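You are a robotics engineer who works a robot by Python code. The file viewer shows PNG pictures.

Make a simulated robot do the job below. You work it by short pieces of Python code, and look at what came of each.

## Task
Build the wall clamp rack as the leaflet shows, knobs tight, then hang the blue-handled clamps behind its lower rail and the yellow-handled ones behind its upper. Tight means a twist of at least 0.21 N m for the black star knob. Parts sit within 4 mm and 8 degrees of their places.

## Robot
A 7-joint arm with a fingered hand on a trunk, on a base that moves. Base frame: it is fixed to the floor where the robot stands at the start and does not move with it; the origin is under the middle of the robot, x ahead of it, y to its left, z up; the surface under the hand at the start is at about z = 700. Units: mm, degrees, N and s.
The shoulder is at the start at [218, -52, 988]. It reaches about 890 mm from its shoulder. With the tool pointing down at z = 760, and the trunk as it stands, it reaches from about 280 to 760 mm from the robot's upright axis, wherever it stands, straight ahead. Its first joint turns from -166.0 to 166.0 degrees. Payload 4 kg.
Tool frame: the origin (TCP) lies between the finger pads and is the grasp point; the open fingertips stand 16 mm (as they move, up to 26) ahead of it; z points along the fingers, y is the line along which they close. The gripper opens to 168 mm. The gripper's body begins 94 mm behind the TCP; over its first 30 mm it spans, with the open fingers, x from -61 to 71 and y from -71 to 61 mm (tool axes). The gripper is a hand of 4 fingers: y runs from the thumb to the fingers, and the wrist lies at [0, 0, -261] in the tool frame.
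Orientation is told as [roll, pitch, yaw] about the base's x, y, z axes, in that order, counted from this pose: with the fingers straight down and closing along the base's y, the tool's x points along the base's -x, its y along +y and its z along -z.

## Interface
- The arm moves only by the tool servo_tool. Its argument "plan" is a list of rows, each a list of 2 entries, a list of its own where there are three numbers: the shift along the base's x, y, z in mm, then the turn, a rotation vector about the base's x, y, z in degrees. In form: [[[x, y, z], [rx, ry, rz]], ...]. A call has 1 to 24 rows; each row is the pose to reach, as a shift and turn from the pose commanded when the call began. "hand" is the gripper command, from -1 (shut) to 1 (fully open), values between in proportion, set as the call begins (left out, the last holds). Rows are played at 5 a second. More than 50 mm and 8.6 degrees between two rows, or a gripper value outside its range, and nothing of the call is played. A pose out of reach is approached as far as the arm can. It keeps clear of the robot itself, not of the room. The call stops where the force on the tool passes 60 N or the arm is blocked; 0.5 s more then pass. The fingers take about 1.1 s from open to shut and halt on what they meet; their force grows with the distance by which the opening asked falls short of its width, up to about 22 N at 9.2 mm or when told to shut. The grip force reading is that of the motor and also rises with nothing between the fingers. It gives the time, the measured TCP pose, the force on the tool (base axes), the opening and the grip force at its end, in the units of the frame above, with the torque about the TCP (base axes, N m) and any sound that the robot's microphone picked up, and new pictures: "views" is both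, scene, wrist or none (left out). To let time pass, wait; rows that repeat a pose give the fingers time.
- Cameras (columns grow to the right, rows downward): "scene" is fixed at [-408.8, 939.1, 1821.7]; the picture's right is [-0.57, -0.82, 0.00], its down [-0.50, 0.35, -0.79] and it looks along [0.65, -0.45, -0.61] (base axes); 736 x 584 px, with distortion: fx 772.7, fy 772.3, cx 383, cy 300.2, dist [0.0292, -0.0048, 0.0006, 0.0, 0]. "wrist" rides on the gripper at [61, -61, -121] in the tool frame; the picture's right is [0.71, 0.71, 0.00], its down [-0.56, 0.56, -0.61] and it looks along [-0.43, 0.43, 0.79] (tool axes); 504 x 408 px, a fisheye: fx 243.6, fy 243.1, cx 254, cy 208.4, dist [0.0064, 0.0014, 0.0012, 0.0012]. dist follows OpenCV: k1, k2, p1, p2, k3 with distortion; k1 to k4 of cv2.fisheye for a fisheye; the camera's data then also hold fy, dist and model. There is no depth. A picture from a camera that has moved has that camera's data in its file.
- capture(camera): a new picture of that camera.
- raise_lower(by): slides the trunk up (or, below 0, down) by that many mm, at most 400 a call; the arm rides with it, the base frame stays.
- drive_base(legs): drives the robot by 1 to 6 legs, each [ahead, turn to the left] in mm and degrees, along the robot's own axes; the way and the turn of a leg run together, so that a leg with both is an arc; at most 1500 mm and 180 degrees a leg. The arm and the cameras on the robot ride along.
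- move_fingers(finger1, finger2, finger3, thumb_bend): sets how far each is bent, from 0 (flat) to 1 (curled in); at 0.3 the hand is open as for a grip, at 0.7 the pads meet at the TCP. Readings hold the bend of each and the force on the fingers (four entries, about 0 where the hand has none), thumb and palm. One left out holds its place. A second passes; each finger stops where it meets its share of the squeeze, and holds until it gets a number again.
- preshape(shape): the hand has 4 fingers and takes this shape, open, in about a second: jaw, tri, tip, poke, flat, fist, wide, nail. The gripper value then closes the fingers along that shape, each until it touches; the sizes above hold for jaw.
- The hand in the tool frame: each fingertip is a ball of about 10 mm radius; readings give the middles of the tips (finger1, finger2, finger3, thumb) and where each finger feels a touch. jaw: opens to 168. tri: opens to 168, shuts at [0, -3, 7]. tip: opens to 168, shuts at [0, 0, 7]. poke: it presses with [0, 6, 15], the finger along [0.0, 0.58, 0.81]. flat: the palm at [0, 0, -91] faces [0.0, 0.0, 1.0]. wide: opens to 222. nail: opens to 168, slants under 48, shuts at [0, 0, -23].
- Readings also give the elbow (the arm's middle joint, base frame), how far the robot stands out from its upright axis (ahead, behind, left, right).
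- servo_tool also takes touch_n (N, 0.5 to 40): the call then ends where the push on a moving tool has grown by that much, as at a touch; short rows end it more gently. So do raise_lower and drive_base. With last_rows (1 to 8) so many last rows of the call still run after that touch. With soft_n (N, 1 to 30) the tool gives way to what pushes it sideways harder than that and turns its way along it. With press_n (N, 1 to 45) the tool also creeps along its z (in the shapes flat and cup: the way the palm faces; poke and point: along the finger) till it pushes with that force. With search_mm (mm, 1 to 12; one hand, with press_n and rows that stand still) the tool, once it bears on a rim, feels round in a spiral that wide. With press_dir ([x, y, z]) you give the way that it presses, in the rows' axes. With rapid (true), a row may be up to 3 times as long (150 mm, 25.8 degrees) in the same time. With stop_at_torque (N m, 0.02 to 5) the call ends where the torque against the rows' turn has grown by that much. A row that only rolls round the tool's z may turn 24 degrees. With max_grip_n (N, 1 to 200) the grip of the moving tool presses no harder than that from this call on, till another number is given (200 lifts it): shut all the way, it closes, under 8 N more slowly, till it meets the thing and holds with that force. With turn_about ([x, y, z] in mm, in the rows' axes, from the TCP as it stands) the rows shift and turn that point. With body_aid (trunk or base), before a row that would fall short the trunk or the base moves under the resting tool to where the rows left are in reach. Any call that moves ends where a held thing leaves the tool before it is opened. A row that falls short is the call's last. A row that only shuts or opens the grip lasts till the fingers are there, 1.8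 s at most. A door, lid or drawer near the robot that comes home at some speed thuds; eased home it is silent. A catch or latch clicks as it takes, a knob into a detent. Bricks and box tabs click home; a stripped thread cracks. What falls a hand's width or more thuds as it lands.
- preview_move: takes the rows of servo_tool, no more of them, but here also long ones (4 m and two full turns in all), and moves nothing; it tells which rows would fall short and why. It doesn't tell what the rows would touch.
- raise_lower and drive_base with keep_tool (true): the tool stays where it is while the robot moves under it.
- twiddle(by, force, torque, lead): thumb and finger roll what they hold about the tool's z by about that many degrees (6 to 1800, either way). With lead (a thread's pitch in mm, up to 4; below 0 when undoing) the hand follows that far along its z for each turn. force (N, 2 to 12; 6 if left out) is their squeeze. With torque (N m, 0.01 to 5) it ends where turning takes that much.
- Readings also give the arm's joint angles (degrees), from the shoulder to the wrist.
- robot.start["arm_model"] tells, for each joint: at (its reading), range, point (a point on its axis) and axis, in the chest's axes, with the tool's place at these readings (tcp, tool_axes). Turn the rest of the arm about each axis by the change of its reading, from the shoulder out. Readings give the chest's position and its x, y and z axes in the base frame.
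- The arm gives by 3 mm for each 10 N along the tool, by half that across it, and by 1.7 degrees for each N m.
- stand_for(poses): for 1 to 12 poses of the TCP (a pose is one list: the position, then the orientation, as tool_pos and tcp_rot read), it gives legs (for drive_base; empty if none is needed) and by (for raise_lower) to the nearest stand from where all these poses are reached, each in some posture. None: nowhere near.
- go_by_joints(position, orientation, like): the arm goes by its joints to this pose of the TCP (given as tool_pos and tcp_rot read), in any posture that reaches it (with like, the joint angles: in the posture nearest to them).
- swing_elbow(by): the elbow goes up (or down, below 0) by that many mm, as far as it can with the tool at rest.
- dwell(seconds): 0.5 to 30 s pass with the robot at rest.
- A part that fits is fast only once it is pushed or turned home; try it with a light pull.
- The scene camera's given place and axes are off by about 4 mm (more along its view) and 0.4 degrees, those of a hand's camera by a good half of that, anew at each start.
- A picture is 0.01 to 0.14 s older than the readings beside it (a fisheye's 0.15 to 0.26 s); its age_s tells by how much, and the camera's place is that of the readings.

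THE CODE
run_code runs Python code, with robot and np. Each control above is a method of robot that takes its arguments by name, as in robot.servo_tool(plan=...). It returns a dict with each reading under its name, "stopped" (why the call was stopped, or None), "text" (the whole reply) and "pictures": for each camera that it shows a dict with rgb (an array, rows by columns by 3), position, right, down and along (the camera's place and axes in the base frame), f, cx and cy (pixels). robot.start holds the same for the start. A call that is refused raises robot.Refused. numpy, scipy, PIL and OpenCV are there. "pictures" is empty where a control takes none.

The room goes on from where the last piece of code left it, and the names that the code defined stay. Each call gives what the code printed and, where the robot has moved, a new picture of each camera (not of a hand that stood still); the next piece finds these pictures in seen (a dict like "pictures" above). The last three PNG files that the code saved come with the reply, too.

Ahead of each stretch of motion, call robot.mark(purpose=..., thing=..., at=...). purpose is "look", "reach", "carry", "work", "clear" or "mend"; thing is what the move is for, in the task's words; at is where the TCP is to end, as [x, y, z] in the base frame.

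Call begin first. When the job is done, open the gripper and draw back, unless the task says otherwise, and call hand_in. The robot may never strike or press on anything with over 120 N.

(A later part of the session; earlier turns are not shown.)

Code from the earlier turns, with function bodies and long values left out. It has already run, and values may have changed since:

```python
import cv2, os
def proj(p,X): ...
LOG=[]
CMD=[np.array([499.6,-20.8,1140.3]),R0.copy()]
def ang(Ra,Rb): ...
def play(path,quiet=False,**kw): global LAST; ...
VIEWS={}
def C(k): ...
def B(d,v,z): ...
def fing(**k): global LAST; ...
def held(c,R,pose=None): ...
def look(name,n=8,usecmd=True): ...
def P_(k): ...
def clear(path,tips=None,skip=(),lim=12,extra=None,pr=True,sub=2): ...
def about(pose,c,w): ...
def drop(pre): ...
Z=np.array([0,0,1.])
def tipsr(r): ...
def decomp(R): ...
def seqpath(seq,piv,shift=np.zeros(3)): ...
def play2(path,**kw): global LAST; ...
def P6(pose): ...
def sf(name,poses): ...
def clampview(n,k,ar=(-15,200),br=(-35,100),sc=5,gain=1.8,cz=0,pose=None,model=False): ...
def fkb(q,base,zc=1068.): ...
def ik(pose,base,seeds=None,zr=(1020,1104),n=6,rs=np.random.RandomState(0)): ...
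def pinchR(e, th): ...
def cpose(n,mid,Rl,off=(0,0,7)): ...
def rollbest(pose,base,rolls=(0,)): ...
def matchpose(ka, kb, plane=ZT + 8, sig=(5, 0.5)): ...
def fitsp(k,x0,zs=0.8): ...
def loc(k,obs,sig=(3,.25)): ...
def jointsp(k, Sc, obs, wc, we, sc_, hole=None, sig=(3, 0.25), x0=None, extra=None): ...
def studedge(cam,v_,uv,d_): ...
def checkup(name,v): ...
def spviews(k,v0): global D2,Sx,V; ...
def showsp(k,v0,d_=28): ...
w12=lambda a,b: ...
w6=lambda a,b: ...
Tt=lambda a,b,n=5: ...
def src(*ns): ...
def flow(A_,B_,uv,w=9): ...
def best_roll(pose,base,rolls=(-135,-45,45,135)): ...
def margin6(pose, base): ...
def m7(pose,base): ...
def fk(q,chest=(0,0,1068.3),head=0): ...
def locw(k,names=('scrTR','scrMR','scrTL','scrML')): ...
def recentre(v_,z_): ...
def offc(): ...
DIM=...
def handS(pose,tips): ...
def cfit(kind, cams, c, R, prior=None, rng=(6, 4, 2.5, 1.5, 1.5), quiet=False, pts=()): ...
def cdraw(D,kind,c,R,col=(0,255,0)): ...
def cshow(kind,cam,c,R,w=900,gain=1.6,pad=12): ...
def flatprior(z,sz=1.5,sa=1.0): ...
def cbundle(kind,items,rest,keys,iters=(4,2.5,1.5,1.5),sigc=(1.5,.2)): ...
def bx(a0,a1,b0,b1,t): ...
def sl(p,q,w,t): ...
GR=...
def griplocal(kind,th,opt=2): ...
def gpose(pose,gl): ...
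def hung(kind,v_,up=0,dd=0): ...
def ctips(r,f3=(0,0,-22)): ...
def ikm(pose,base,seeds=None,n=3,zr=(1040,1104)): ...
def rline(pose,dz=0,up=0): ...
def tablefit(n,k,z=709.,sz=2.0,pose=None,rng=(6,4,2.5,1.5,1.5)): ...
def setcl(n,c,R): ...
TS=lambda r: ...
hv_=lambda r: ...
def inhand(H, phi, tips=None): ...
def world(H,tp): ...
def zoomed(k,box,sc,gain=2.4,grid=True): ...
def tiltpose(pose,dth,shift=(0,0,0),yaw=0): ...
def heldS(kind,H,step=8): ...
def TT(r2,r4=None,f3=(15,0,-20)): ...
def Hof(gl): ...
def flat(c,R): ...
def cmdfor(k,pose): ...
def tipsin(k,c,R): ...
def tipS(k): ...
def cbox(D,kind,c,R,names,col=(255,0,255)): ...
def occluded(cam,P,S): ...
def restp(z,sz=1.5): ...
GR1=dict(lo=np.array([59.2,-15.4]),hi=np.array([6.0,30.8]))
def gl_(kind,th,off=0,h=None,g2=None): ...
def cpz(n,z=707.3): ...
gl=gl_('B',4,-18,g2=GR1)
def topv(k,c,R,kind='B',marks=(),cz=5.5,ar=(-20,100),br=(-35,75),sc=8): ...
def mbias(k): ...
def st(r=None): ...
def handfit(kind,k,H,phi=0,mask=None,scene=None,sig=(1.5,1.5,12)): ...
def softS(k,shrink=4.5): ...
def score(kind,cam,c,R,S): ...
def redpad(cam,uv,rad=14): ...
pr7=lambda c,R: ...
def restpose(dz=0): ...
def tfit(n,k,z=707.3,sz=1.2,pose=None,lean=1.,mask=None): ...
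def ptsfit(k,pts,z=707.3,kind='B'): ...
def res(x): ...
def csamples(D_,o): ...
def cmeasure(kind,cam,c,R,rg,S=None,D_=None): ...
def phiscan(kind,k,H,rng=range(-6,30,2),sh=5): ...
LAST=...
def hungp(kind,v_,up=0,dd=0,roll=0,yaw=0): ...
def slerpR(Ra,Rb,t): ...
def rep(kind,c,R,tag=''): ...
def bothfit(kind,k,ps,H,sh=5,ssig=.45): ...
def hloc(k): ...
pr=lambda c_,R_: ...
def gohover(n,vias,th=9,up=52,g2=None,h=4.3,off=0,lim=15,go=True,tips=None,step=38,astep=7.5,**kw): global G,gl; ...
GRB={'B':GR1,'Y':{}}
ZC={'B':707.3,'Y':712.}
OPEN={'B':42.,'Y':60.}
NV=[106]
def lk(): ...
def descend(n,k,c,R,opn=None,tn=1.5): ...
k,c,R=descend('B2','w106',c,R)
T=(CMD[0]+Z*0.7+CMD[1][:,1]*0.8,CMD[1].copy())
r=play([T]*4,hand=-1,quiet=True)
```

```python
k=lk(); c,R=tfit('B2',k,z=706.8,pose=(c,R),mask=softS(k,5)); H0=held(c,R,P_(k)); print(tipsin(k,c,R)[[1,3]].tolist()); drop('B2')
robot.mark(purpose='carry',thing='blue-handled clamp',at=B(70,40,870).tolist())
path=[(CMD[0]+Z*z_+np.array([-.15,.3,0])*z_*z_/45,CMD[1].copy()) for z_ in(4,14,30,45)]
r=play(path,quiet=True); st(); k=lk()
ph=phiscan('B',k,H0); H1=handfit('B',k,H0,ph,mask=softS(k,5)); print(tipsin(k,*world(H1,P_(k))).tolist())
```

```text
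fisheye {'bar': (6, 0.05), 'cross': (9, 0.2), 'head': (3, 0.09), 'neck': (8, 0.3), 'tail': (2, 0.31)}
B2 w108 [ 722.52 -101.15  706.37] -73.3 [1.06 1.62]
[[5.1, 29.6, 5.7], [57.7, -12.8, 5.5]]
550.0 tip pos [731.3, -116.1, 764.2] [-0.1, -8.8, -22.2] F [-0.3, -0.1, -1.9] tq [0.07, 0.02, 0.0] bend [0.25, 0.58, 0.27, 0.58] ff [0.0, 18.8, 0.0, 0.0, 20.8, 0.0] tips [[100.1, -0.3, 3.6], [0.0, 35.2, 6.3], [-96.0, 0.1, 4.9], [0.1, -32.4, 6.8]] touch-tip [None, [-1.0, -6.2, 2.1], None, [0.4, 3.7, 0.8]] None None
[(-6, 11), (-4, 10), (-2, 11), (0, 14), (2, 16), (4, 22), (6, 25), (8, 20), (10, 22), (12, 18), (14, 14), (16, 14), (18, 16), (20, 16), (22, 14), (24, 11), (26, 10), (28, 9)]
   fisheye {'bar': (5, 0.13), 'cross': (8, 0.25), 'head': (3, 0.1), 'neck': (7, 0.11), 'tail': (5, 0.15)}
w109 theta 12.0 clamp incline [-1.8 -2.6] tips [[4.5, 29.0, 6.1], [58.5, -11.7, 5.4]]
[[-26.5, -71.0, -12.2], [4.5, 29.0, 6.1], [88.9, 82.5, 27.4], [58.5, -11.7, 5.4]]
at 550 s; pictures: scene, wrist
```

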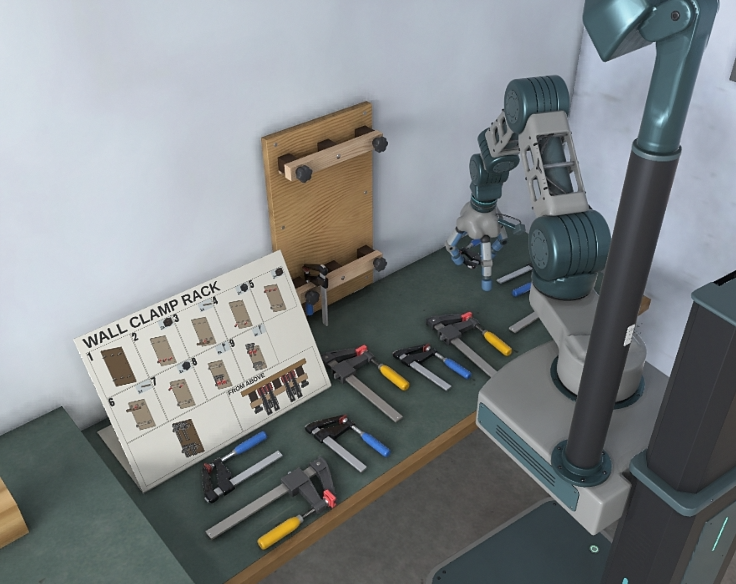

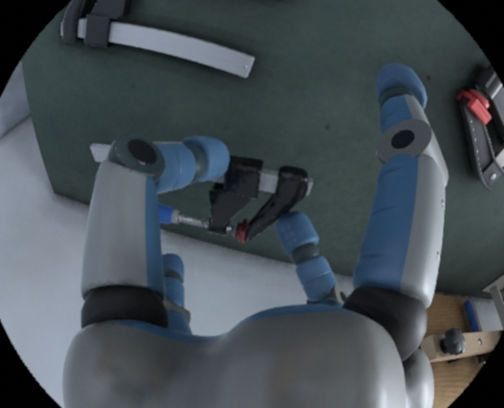

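```python
def dz(r=None):
    r=r or LAST; t=np.array(r['fingertips']); tc=r.get('touch') or [None]*4
    return [None if tc[i] is None else round(tc[i][2]-t[i,2],1) for i in(1,3)]
fing(finger1=0.04,finger3=0.66); st()
fing(finger3=0.66); st(); k=lk()
ph=phiscan('B',k,H1); H2=handfit('B',k,H1,ph,mask=softS(k,5)); print(tipsin(k,*world(H2,P_(k)))[2])
```

```text
clock=551.1; stopped=None; contact_force=[1.1, 0.3, -1.4]; grip_width=112.0; bend=[0.08, 0.58, 0.43, 0.58]; finger forces=[0.1, 18.5, 0.0, 0.0, 20.0, 0.0]; fingertips=[[121.3, 0.8, -10.2], [-0.1, 33.9, 6.1], [-64.1, 0.3, 13.9], [0.0, -33.8, 6.2]]
551.1 fingers pos [731.5, -115.9, 764.5] [0.2, -8.8, -22.2] F [0.07, 0.06, -2.01] tq [0.05, 0.07, -0.01] bend [0.08, 0.58, 0.43, 0.58] ff [0.1, 18.5, 0.0, 0.0, 20.0, 0.0] tips [[121.3, 0.8, -10.2], [-0.1, 33.9, 6.1], [-64.1, 0.3, 13.9], [0.0, -33.8, 6.2]] touch-tip [None, [-0.8, -5.7, 0.8], None, [1.2, 4.2, 3.0]] None None
clock=552.1; stopped=None; contact_force=[0.7, 0.4, -2.1]; grip_width=116.7; bend=[0.01, 0.58, 0.57, 0.58]; finger forces=[0.1, 18.2, 1.1, 0.1, 21.5, 0.0]; fingertips=[[125.8, 0.1, -14.2], [-0.1, 33.9, 6.1], [-35.5, 0.8, 13.9], [0.0, -33.8, 6.2]]
552.1 fingers pos [731.5, -115.9, 764.5] [0.2, -8.8, -22.2] F [-0.11, 0.08, -1.61] tq [0.07, 0.07, -0.02] bend [0.01, 0.58, 0.57, 0.58] ff [0.1, 18.2, 1.1, 0.1, 21.5, 0.0] tips [[125.8, 0.1, -14.2], [-0.1, 33.9, 6.1], [-35.5, 0.8, 13.9], [0.0, -33.8, 6.2]] touch-tip [None, [-1.1, -6.5, 1.5], [-1.2, 5.0, 9.0], [0.4, 2.7, 3.9]] None None
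[(-6, 16), (-4, 15), (-2, 14), (0, 15), (2, 11), (4, 14), (6, 21), (8, 15), (10, 11), (12, 8), (14, 8), (16, 7), (18, 7), (20, 6), (22, 6), (24, 8), (26, 7), (28, 5)]
   fisheye {'bar': (6, 0.16), 'cross': (8, 0.3), 'head': (3, 0.17), 'neck': (6, 0.15), 'tail': (5, 0.09)}
w110 theta 16.4 clamp incline [-5.4 -5.4] tips [[4.6, 28.5, 6.7], [58.5, -12.4, 7.6]]
[52.8 37.4  9.7]
at 552 s; pictures: scene, wrist
```

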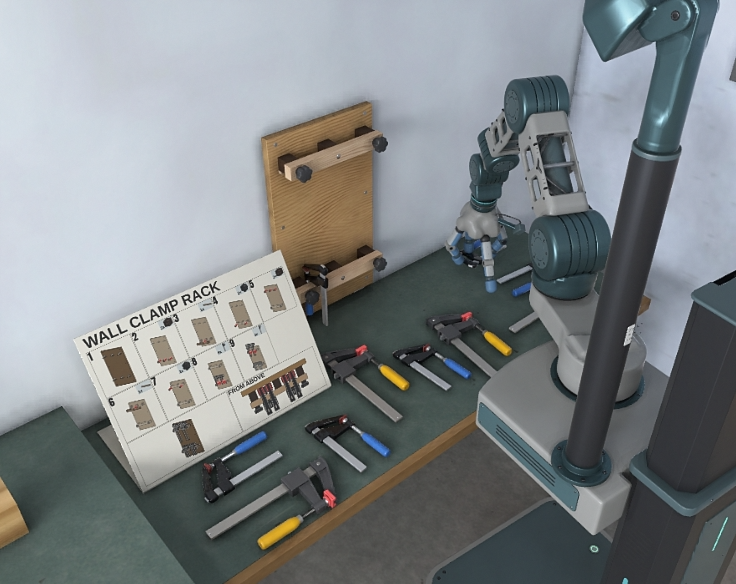

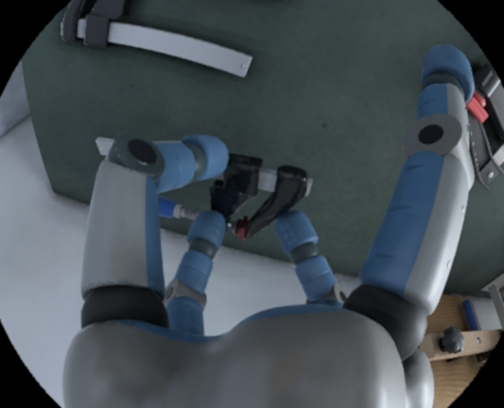

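```python
robot.mark(purpose='mend',thing='blue-handled clamp',at=(CMD[0]-Z*45).tolist())
fing(finger3=0.4); st()
if LAST['finger forces'][4]>5:
    Rn=CMD[1].copy(); r=play2([(CMD[0]-Z*d_,Rn) for d_ in(6,14,22,29,35,39,41.5,43.5,45,46.5)],touch_n=3.5); st()
    r=play([tuple(CMD)]*2,hand=hv_(42),quiet=True); st()
k=lk(); c,R=tfit('B2',k,z=706.8,pose=flat(*world(H2,P_(k))),mask=softS(k,5)); print(tipsin(k,c,R)[[1,3]].tolist())
cv2.imwrite('a.png',cshow('B',C(k),c,R,1200,1.9).im[...,::-1])
```

```text
clock=553.4; stopped=None; contact_force=[-0.6, 0.4, 0.5]; grip_width=112.2; bend=[0.01, 0.77, 0.48, 0.63]; finger forces=[0.0, 0.0, 0.0, 0.0, 0.0, 0.0]; fingertips=[[125.8, 0.1, -14.2], [0.3, 2.1, -8.8], [-55.2, 0.1, 10.2], [-0.1, -15.3, -1.4]]
553.4 fingers pos [731.7, -116.0, 764.6] [0.0, -9.0, -22.2] F [-0.11, 0.01, -0.47] tq [-0.01, -0.03, -0.01] bend [0.01, 0.77, 0.48, 0.63] ff [0.0, 0.0, 0.0, 0.0, 0.0, 0.0] tips [[125.8, 0.1, -14.2], [0.3, 2.1, -8.8], [-55.2, 0.1, 10.2], [-0.1, -15.3, -1.4]] touch-tip [None, None, None, None] None None
   fisheye {'bar': (11, 0.27), 'cross': (3, 0.63), 'neck': (1, 0.04), 'tail': (1, 0.17)}
B2 w111 [770.31 -82.52 704.96] -87.4 [0.89 1.59]
[[30.3, -38.7, 68.6], [46.6, -44.8, 61.3]]
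at 553 s; pictures: scene, wrist, a.png
```

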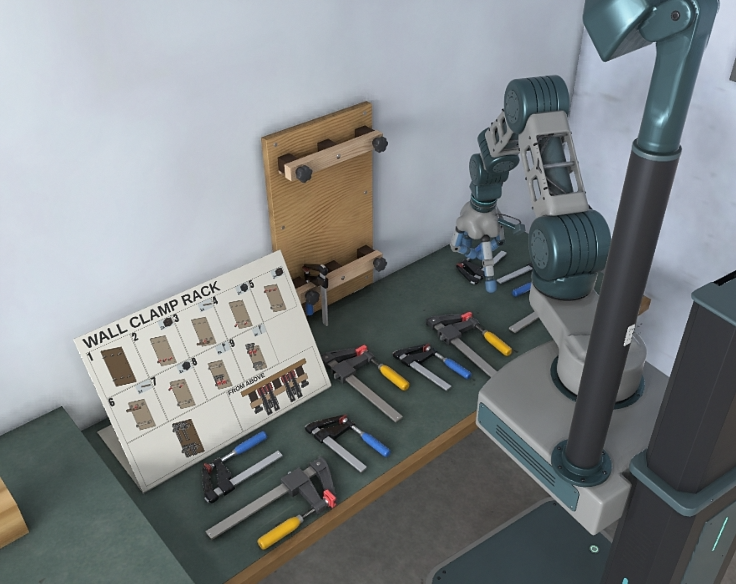

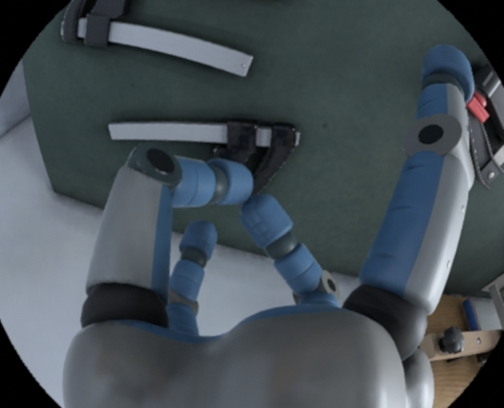

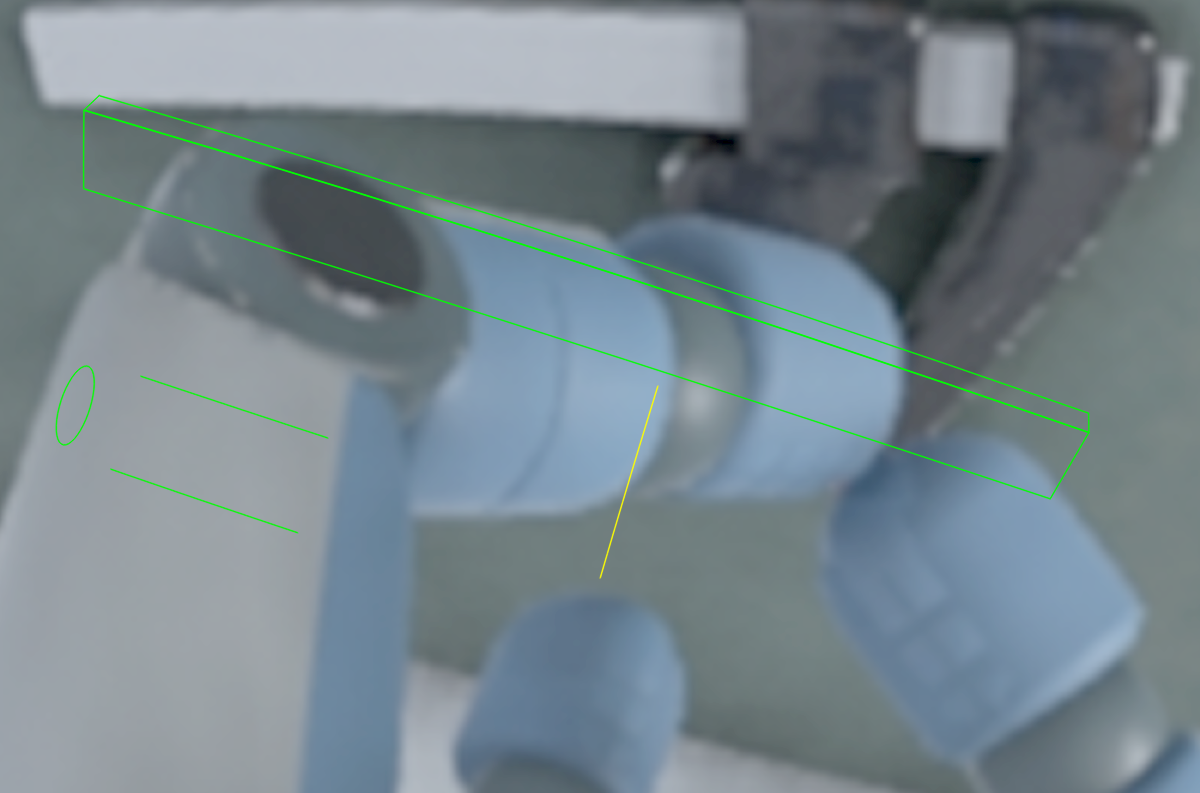

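```python
print(LAST['text'][-150:])
p0=ptsfit(k,[((26.5,0,2.3),(263.5,136.5)),((158,0,2.3),(110,131)),((1.5,0,2.3),(297.5,139)),((54,0,2.3),(227.5,133.5))])
c,R=tfit('B2',k,pose=p0,mask=softS(k,4)); setcl('B2',c,R)
cv2.imwrite('a.png',cshow('B',C(k),c,R,1200,1.9).im[...,::-1])
gl=gl_('B',3.5,1.5,h=4,g2=GR1); G=gpose(cpz('B2'),gl); print(G[0]-CMD[0],ang(G[1],CMD[1]),clear([G],TS(42),lim=10,pr=False,skip=('B2','table')))
```

```text
stands out: [690.0, 260.0, 267.0, 269.0]
chest position: [119.4, 84.1, 1068.3]
chest axes: [[1.0, -0.0012, 0.0], [0.0012, 1.0, 0.0], [0.0, 0.0, 1.0]]
pts [708.88 -97.96 707.3 ] -70.2 2.9
   fisheye {'bar': (31, 0.27), 'cross': (9, 0.29), 'head': (3, 0.31), 'neck': (10, 0.15), 'tail': (5, 0.45)}
B2 w111 [709.18 -97.1  708.21] -70.8 [1.49 1.73]
[ -4.33  -7.95 -45.33] 5.321255111092636 {}
at 553 s; pictures: a.png
```

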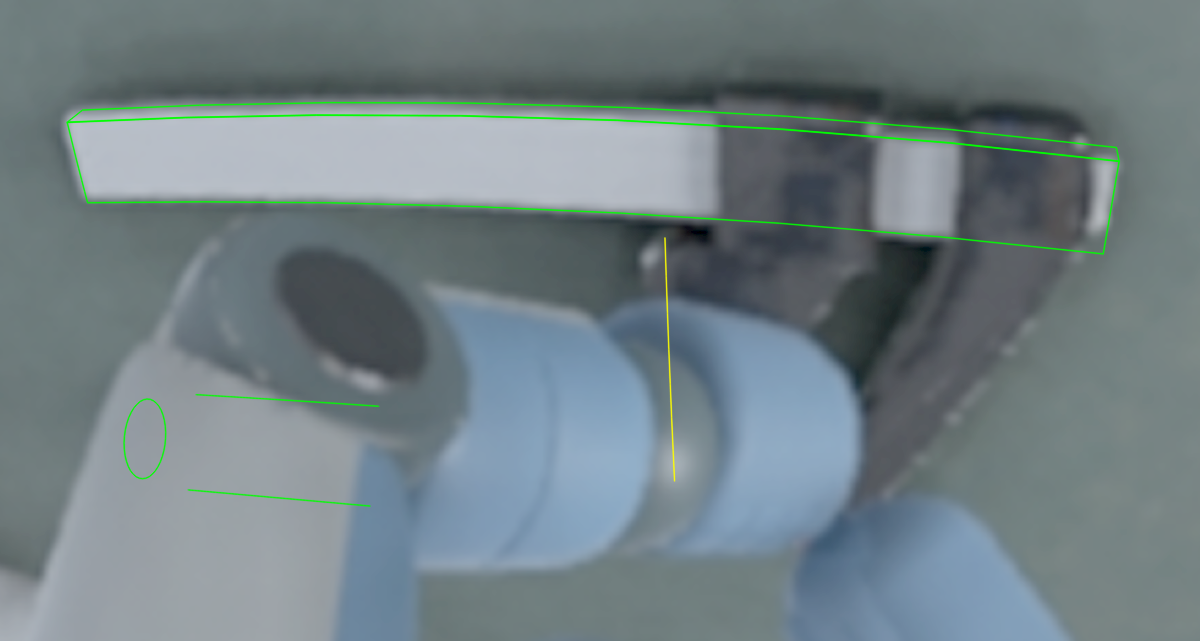

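```python
DIM['B'].update(L=160.2,he=164.5); ZC['B']=707.3
c,R=tfit('B2',k,pose=(c,R),mask=softS(k,4)); setcl('B2',c,R)
gl=gl_('B',3.5,1.,h=4,g2=GR1); gl=about(gl,gl[0],gl[1][:,0]*-0.3)
print('thumb minus f2 height',(gl[1]@np.array([0,-70,0.]))[2])
robot.mark(purpose='mend',thing='blue-handled clamp',at=G[0].tolist())
k,c,R=descend('B2',k,c,R,tn=2.5)
```

```text
fisheye {'bar': (32, 0.25), 'cross': (9, 0.1), 'head': (3, 0.11), 'neck': (10, 0.2), 'tail': (5, 0.17)}
B2 w111 [709.73 -96.89 707.09] -70.5 [1.12 1.78]
thumb minus f2 height -0.3658338392392718
557.1 stopped in row 13: the force on the tool changed by as much as was asked; the commanded pose now lies on the row's line, as far along as the tool got F [0.27 0.57 1.2 ] tq -0.006 tcp [ 131.14 -346.87  718.3 ] fk [ 132.93 -347.37  718.66] [  6.2  86.3 -21.8] [21.0, 0.1, 50.8, 98.3, -0.4, 27.3, -89.4] [0.1, 0.1, 0.1, 0.0, 1.2, 0.1] None
557.1 tip pos [729.0, -124.0, 718.3] [0.4, -3.7, -21.5] F [0.2, 0.6, 1.2] tq [-0.05, 0.05, -0.01] bend [0.04, 0.55, 0.05, 0.55] ff [0.1, 0.1, 0.1, 0.0, 1.2, 0.1] tips [[125.0, -0.6, -12.8], [0.0, 41.5, 7.1], [-123.9, -0.1, -13.3], [-0.2, -41.0, 7.6]] touch-tip [None, None, None, [6.5, -2.4, 11.0]] stopped in row 13: the force on the tool changed by as much as was asked; the commanded pose now lies on the row's line, as far along as the tool got None
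   fisheye {'bar': (6, 0.1), 'cross': (9, 0.21), 'head': (3, 0.34), 'neck': (9, 0.2), 'tail': (5, 0.19)}
B2 w112 [710.65 -96.31 706.94] -70.9 [1.11 1.61]
thumb gap,n,c 5.4 0.8 2.8  f2 gap,n,c 6.7 0.0 3.5
at 557 s; pictures: scene, wrist, a.png
```

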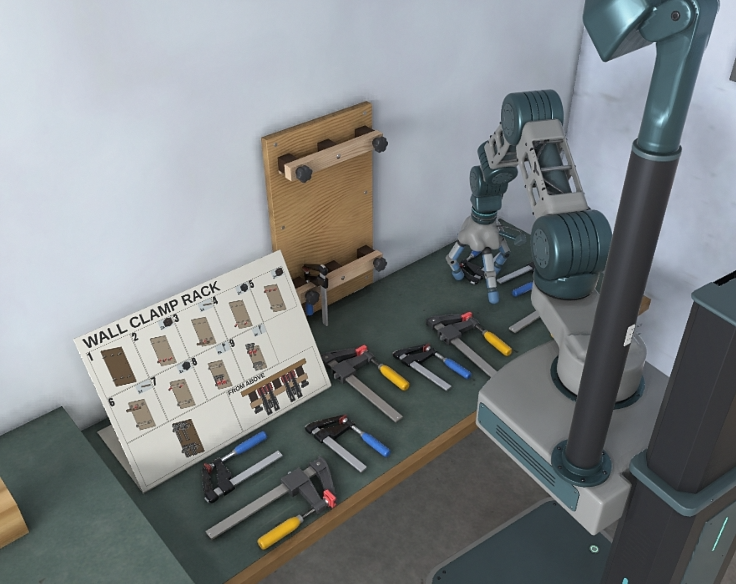

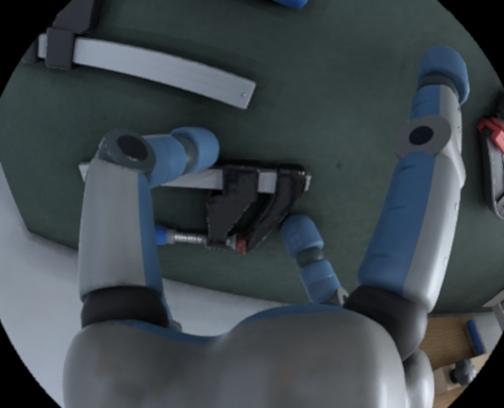

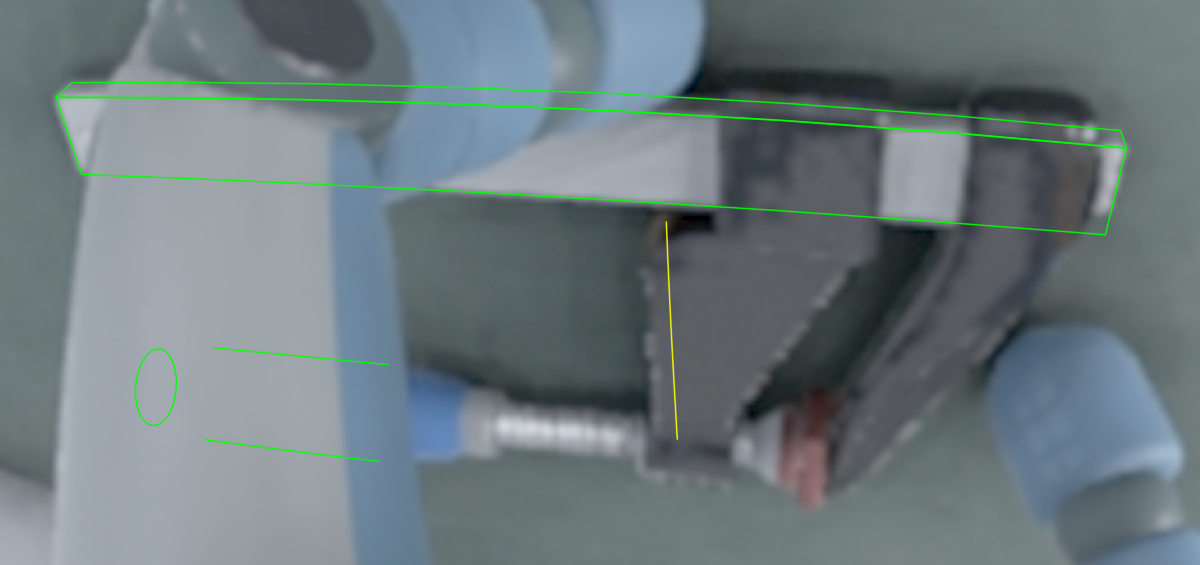

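```python
def pinch(n,c,R,rows=4):
    global LAST
    LAST=robot.servo_tool(plan=[[[0,0,-0.2],[0,0,0]]]*rows,hand=-1); LOG.append(LAST); CMD[0]=CMD[0]-Z*.2; st()
    k=lk(); c,R=tfit(n,k,z=ZC[n[0]]-.4,pose=(c,R),mask=softS(k,5)); t=np.array(LAST['fingertips']); print('tips',tipsin(k,c,R)[[1,3]].tolist(),'apart',round(t[1,1]-t[3,1],1))
    return k,c,R,held(c,R,P_(k))
k,c,R,H0=pinch('B2',c,R)
```

```text
559.0 tip pos [728.7, -125.3, 717.2] [0.5, -3.6, -21.5] F [0.0, 0.22, -0.13] tq [0.03, 0.02, 0.06] bend [0.19, 0.58, 0.24, 0.58] ff [0.0, 20.6, 0.0, 0.0, 21.1, 0.1] tips [[106.4, -0.6, 1.3], [0.6, 34.9, 5.8], [-102.0, 0.5, 2.2], [-0.3, -34.3, 6.7]] touch-tip [None, [-1.7, -6.1, 0.0], None, [1.8, 6.5, -0.6]] None None
   fisheye {'bar': (9, 0.13), 'cross': (9, 0.1), 'head': (3, 0.3), 'neck': (8, 0.2), 'tail': (5, 0.22)}
B2 w113 [711.37 -97.07 706.46] -71.8 [1.26 1.86]
tips [[4.9, 29.8, 4.1], [58.7, -13.7, 3.0]] apart 69.2
at 559 s; pictures: scene, wrist
```

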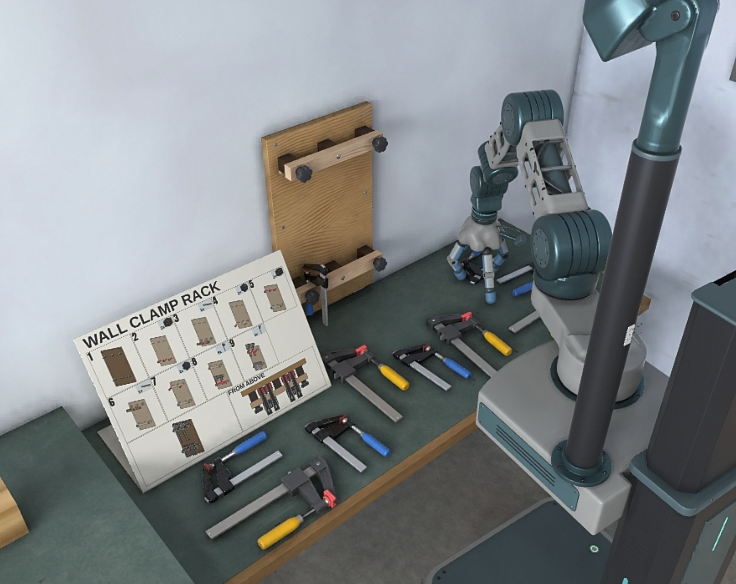

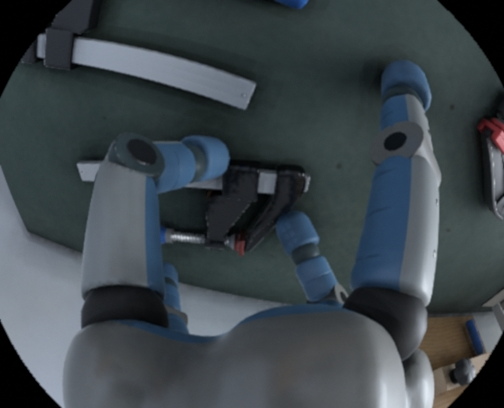

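```python
drop('B2'); robot.mark(purpose='carry',thing='blue-handled clamp',at=B(70,40,870).tolist())
path=[(CMD[0]+Z*z_+np.array([-.15,.5,0])*z_*z_/48,CMD[1].copy()) for z_ in(4,14,30,43,48)]
r=play(path,quiet=True); st(); k=lk()
ph=phiscan('B',k,H0); H1=handfit('B',k,H0,ph,mask=softS(k,5)); print(tipsin(k,*world(H1,P_(k))).tolist())
```

```text
560.5 tip pos [720.3, -99.2, 766.2] [0.5, -3.6, -21.5] F [-0.3, 0.4, -2.5] tq [0.08, 0.07, 0.05] bend [0.17, 0.58, 0.27, 0.58] ff [0.0, 20.0, 0.0, 0.0, 21.2, 0.0] tips [[108.6, 0.4, 0.3], [0.6, 34.9, 5.8], [-97.0, 0.3, 4.8], [-0.3, -34.3, 6.7]] touch-tip [None, [-2.0, -6.2, 0.7], None, [1.5, 6.0, -0.5]] None None
[(-6, 11), (-4, 13), (-2, 14), (0, 13), (2, 15), (4, 18), (6, 18), (8, 27), (10, 26), (12, 23), (14, 15), (16, 14), (18, 14), (20, 12), (22, 12), (24, 12), (26, 9), (28, 11)]
   fisheye {'bar': (6, 0.05), 'cross': (9, 0.29), 'head': (3, 0.1), 'neck': (8, 0.15), 'tail': (5, 0.09)}
w114 theta 9.0 clamp incline [-3.8 -3.8] tips [[4.8, 29.2, 4.4], [59.2, -13.5, 3.8]]
[[-36.1, -76.0, -7.0], [4.8, 29.2, 4.4], [92.3, 82.2, 20.7], [59.2, -13.5, 3.8]]
at 560 s; pictures: scene, wrist
```

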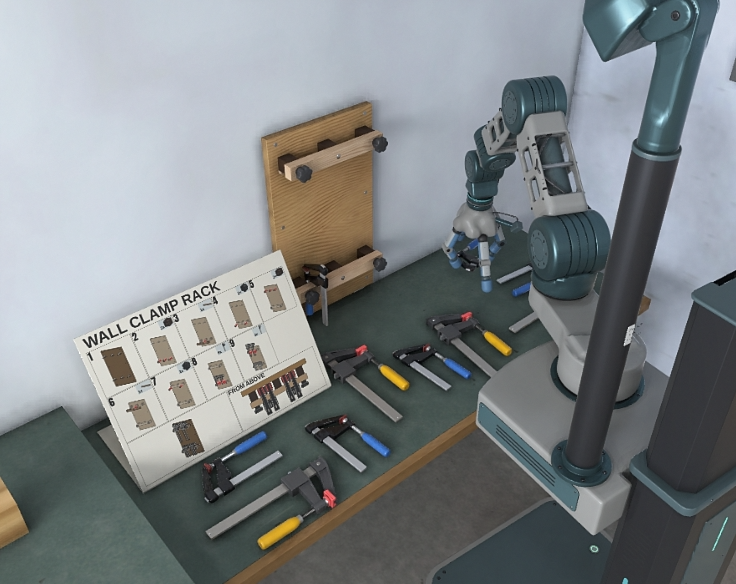

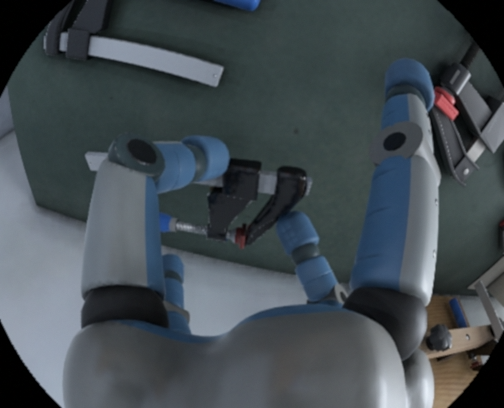

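```python
robot.mark(purpose='work',thing='blue-handled clamp',at=CMD[0].tolist())
fing(finger1=0.04,finger3=0.66); st()
k=lk(); print(tipsin(k,*world(H1,P_(k))))
cv2.imwrite('a.png',cshow('B',C(k),*world(H1,P_(k)),1200,1.7).im[...,::-1])
```

```text
clock=561.5; stopped=None; contact_force=[-0.4, 0.2, -2.5]; grip_width=110.1; bend=[0.09, 0.58, 0.42, 0.58]; finger forces=[0.1, 18.9, 0.1, 0.1, 20.0, 0.1]; fingertips=[[118.3, -0.3, -8.9], [0.6, 34.9, 5.8], [-67.5, -0.2, 13.0], [-0.3, -34.3, 6.7]]
561.5 fingers pos [722.2, -99.6, 766.6] [0.5, -3.5, -21.5] F [0.16, 0.18, -1.69] tq [0.07, 0.03, -0.02] bend [0.09, 0.58, 0.42, 0.58] ff [0.1, 18.9, 0.1, 0.1, 20.0, 0.1] tips [[118.3, -0.3, -8.9], [0.6, 34.9, 5.8], [-67.5, -0.2, 13.0], [-0.3, -34.3, 6.7]] touch-tip [None, [-2.3, -5.6, 1.1], None, [1.5, 5.9, -0.3]] None None
[[-42.5 -85.    0.6]
 [  4.8  29.2   4.4]
 [ 75.1  60.3   8. ]
 [ 59.2 -13.5   3.8]]
at 562 s; pictures: scene, wrist, a.png
```

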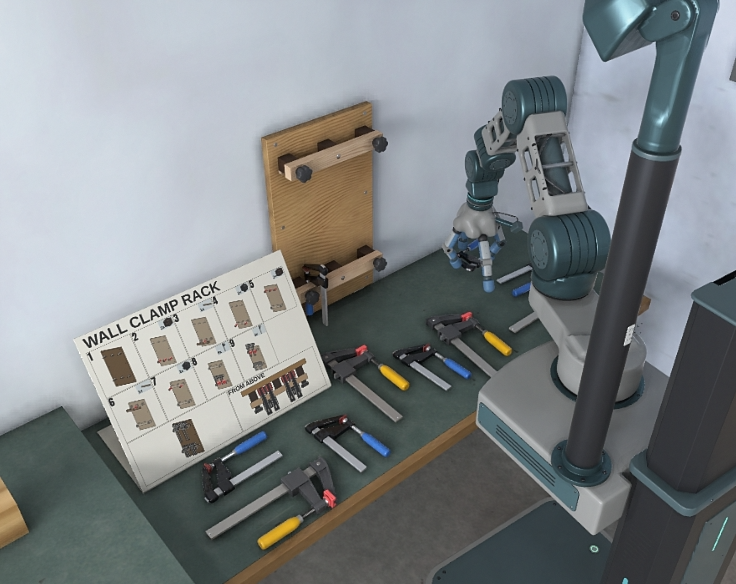

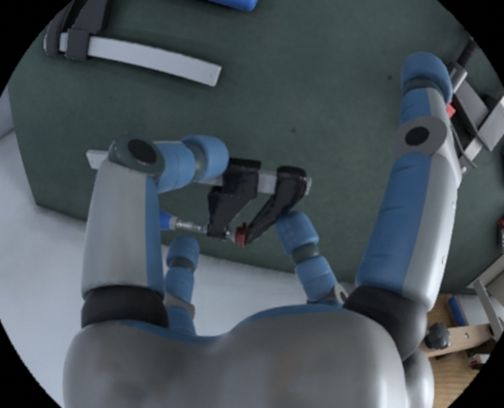

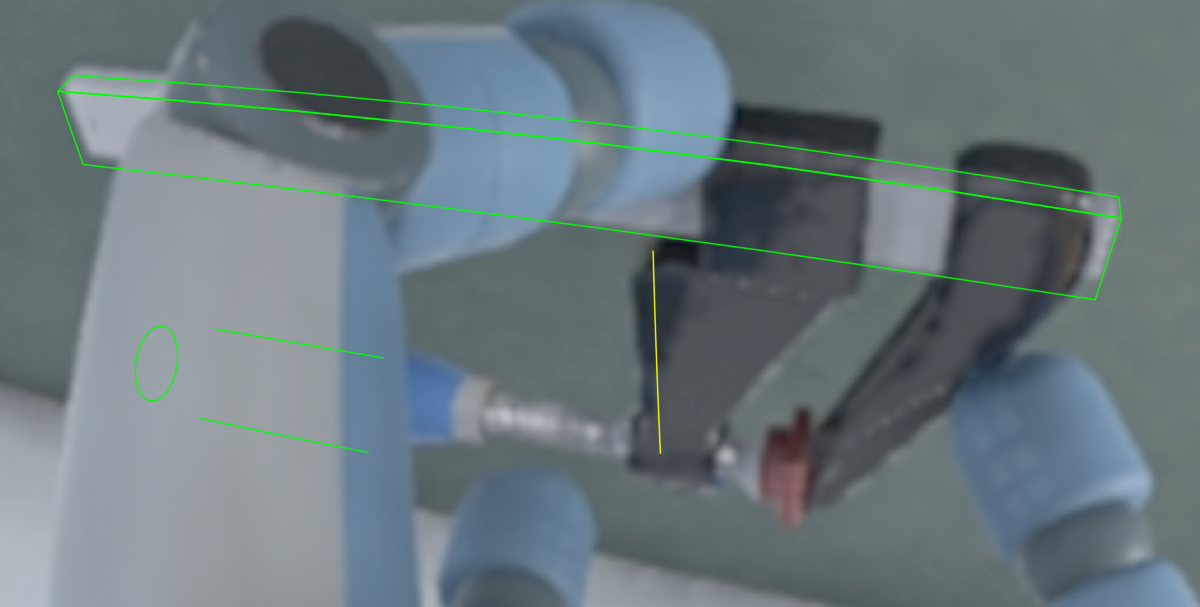

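```python
k=lk(); ph=phiscan('B',k,H1,range(-20,30,2)); H2=handfit('B',k,H1,ph,softS(k,4))
print(tipsin(k,*world(H2,P_(k))))
cv2.imwrite('a.png',cshow('B',C(k),*world(H2,P_(k)),1200,1.7).im[...,::-1])
```

```text
[(-20, 12), (-18, 12), (-16, 12), (-14, 13), (-12, 15), (-10, 14), (-8, 14), (-6, 17), (-4, 19), (-2, 20), (0, 25), (2, 30), (4, 19), (6, 15), (8, 16), (10, 14), (12, 13), (14, 12), (16, 12), (18, 13), (20, 11), (22, 11), (24, 11), (26, 8), (28, 6)]
   fisheye {'bar': (4, 0.05), 'cross': (9, 0.2), 'head': (3, 0.1), 'neck': (8, 0.09), 'tail': (5, 0.11)}
w116 theta 9.7 clamp incline [-4.6 -4.2] tips [[4.4, 29.3, 4.6], [58.9, -13.4, 4.4]]
[[-42.6 -85.1  -0.5]
 [  4.4  29.3   4.6]
 [ 74.6  60.4   9.3]
 [ 58.9 -13.4   4.4]]
at 562 s; pictures: a.png
```

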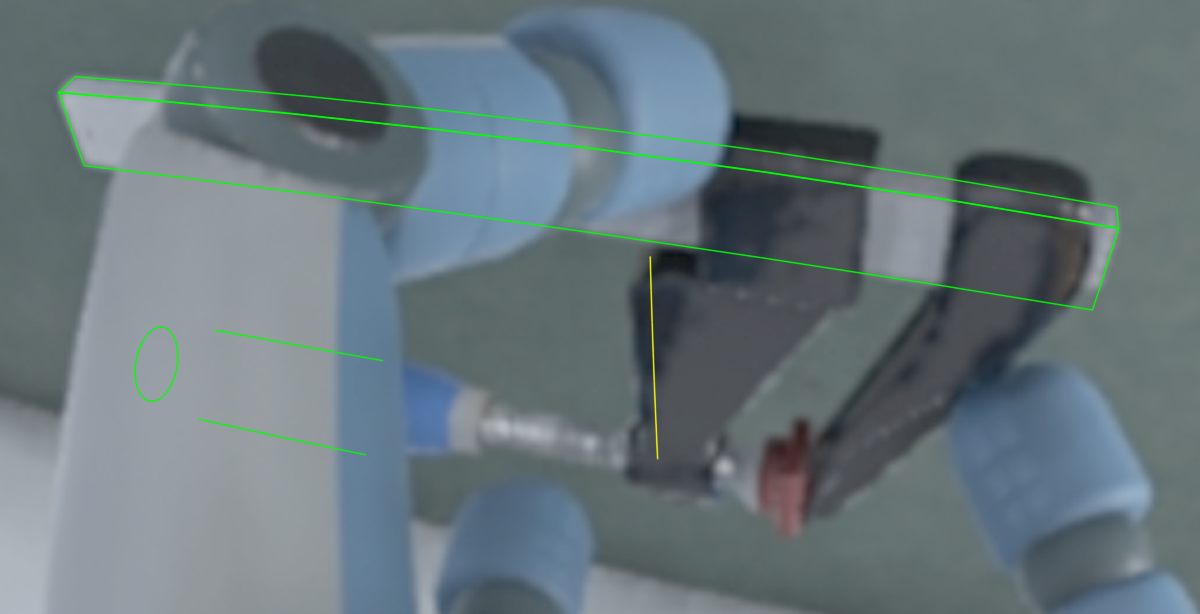

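```python
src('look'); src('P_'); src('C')
r=robot.capture(camera='wrist'); print({a:r[a] for a in r if a not in('pictures','text')})
print(VIEWS[k]['tips'])
p,Q=P_(k); print(proj(C(k),VIEWS[k]['tips']@Q.T+p))
c,R=world(H2,P_(k)); print(proj(C(k),c+np.array([[74.6,60.4,9.3],[75,57,0],[66,57,0],[40,57,0],[115,57,0]])@R.T))
cv2.imwrite('a.png',cv2.resize(C(k)['rgb'][100:340,80:380],None,fx=4,fy=4,interpolation=cv2.INTER_CUBIC)[...,::-1])
```

```text
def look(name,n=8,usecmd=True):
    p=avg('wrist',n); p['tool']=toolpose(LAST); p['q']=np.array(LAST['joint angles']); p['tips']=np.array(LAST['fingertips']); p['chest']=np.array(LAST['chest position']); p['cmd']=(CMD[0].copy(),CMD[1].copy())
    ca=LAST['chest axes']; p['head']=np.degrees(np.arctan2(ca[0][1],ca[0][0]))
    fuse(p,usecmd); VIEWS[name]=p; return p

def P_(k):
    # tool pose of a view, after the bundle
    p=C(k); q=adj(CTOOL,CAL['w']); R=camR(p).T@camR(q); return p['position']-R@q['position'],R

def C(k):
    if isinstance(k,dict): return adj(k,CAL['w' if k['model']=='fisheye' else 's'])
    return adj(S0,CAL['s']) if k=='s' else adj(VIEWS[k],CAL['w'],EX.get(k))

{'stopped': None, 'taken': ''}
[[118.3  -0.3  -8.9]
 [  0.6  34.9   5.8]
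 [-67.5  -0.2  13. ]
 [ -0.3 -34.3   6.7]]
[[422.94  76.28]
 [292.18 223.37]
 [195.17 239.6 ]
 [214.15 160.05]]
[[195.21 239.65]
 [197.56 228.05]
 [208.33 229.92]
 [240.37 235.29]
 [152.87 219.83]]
at 562 s; pictures: a.png
```

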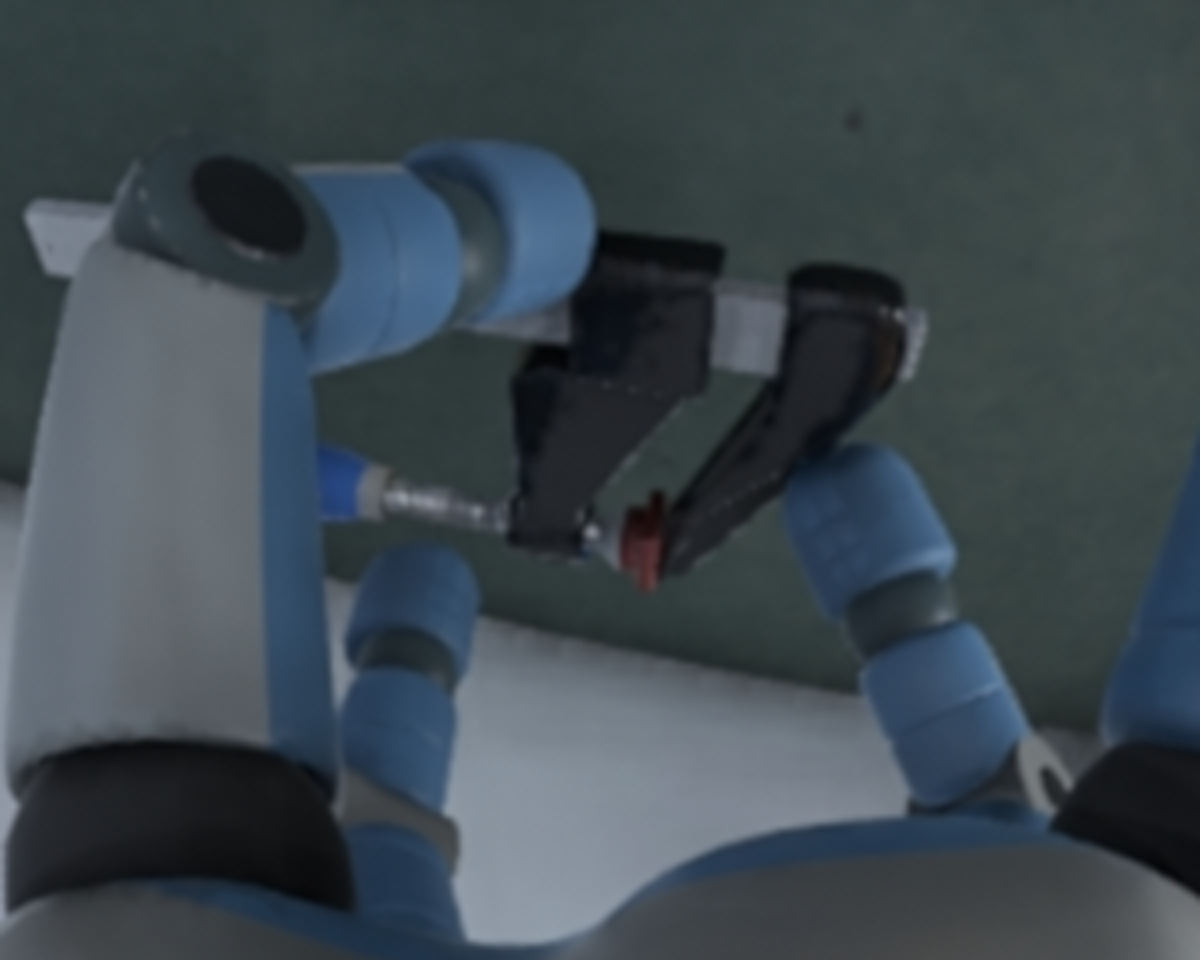

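```python
fing(finger1=0.04,finger3=0.66); st()
k=lk(); ph=phiscan('B',k,H2,range(-10,36,2)); H3=handfit('B',k,H2,ph,softS(k,4))
print(tipsin(k,*world(H3,P_(k))))
cv2.imwrite('a.png',cshow('B',C(k),*world(H3,P_(k)),1200,1.7).im[...,::-1])
```

```text
clock=562.5; stopped=None; contact_force=[0.0, 0.7, -1.2]; grip_width=116.4; bend=[0.04, 0.58, 0.49, 0.58]; finger forces=[0.0, 23.1, 6.7, 0.0, 19.3, 0.0]; fingertips=[[124.7, -0.8, -13.9], [0.6, 34.9, 5.8], [-51.0, 0.1, 14.3], [-0.3, -34.3, 6.7]]
562.5 fingers pos [722.3, -99.6, 766.6] [0.5, -3.5, -21.5] F [0.31, -0.17, -1.64] tq [0.05, 0.06, 0.01] bend [0.04, 0.58, 0.49, 0.58] ff [0.0, 23.1, 6.7, 0.0, 19.3, 0.0] tips [[124.7, -0.8, -13.9], [0.6, 34.9, 5.8], [-51.0, 0.1, 14.3], [-0.3, -34.3, 6.7]] touch-tip [None, [-1.3, -5.4, 0.9], [-3.9, 5.8, 9.2], [0.9, 5.9, -0.2]] None None
[(-10, 12), (-8, 10), (-6, 11), (-4, 11), (-2, 12), (0, 15), (2, 14), (4, 19), (6, 31), (8, 22), (10, 17), (12, 17), (14, 15), (16, 16), (18, 15), (20, 13), (22, 10), (24, 9), (26, 8), (28, 10), (30, 11), (32, 10), (34, 6)]
   fisheye {'bar': (5, 0.1), 'cross': (9, 0.28), 'head': (3, 0.04), 'neck': (8, 0.1), 'tail': (5, 0.11)}
w117 theta 15.4 clamp incline [-8.  -8.6] tips [[4.8, 28.9, 5.2], [59.3, -13.8, 5.0]]
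[[-46.  -90.7  -8.4]
 [  4.8  28.9   5.2]
 [ 64.5  47.5  10.9]
 [ 59.3 -13.8   5. ]]
at 563 s; pictures: scene, wrist, a.png
```

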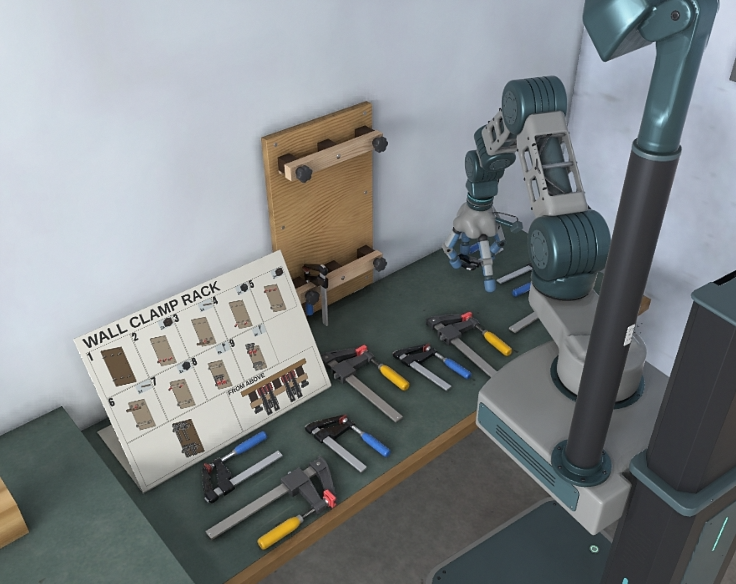

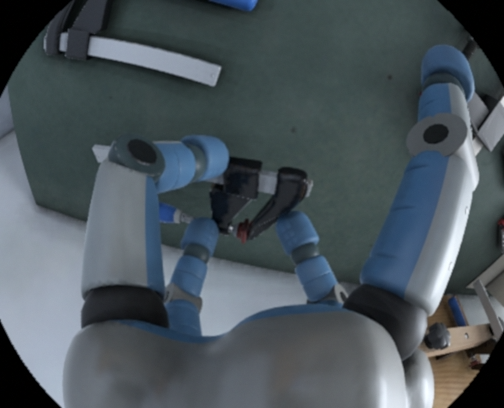

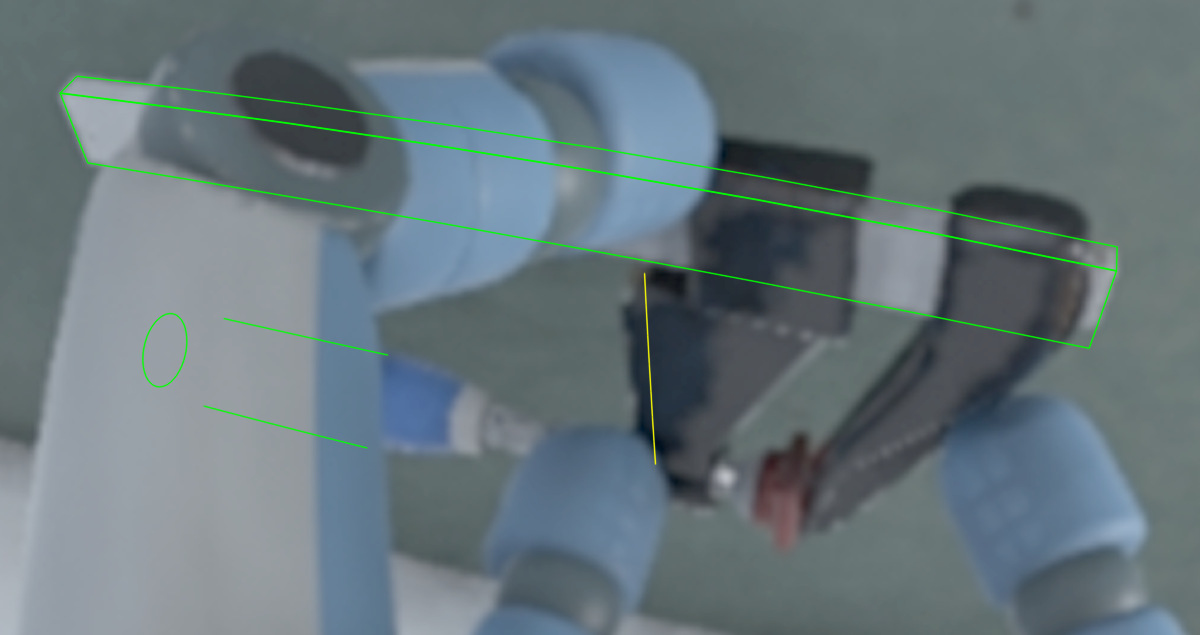

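```python
fing(finger3=0.66); st()
k=lk(); ph=phiscan('B',k,H3,range(-10,36,2)); H4=handfit('B',k,H3,ph,softS(k,4))
print(tipsin(k,*world(H4,P_(k))))
cv2.imwrite('a.png',cshow('B',C(k),*world(H4,P_(k)),1200,1.7).im[...,::-1])
```

```text
clock=563.4; stopped=None; contact_force=[0.3, -0.2, -1.9]; grip_width=116.4; bend=[0.04, 0.58, 0.49, 0.58]; finger forces=[0.0, 23.4, 7.6, 0.2, 19.4, 0.0]; fingertips=[[124.7, -0.8, -13.9], [0.6, 34.9, 5.8], [-51.0, 0.1, 14.3], [-0.3, -34.3, 6.7]]
563.4 fingers pos [722.2, -99.6, 766.6] [0.5, -3.5, -21.5] F [-0.38, 0.15, -1.94] tq [0.04, 0.02, 0.01] bend [0.04, 0.58, 0.49, 0.58] ff [0.0, 23.4, 7.6, 0.2, 19.4, 0.0] tips [[124.7, -0.8, -13.9], [0.6, 34.9, 5.8], [-51.0, 0.1, 14.3], [-0.3, -34.3, 6.7]] touch-tip [None, [-1.2, -5.9, 2.0], [-4.7, 5.2, 10.5], [1.2, 6.4, -1.0]] None None
[(-10, 13), (-8, 13), (-6, 13), (-4, 16), (-2, 21), (0, 34), (2, 25), (4, 20), (6, 18), (8, 16), (10, 16), (12, 16), (14, 13), (16, 11), (18, 9), (20, 9), (22, 10), (24, 11), (26, 10), (28, 6), (30, 7), (32, 8), (34, 7)]
   fisheye {'bar': (5, 0.08), 'cross': (9, 0.17), 'head': (3, 0.02), 'neck': (8, 0.1), 'tail': (5, 0.1)}
w118 theta 15.6 clamp incline [-8.2 -8.6] tips [[5.0, 29.2, 5.1], [59.3, -13.7, 5.0]]
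[[-46.3 -90.1  -8.9]
 [  5.   29.2   5.1]
 [ 64.8  47.5  11. ]
 [ 59.3 -13.7   5. ]]
at 563 s; pictures: scene, wrist, a.png
```

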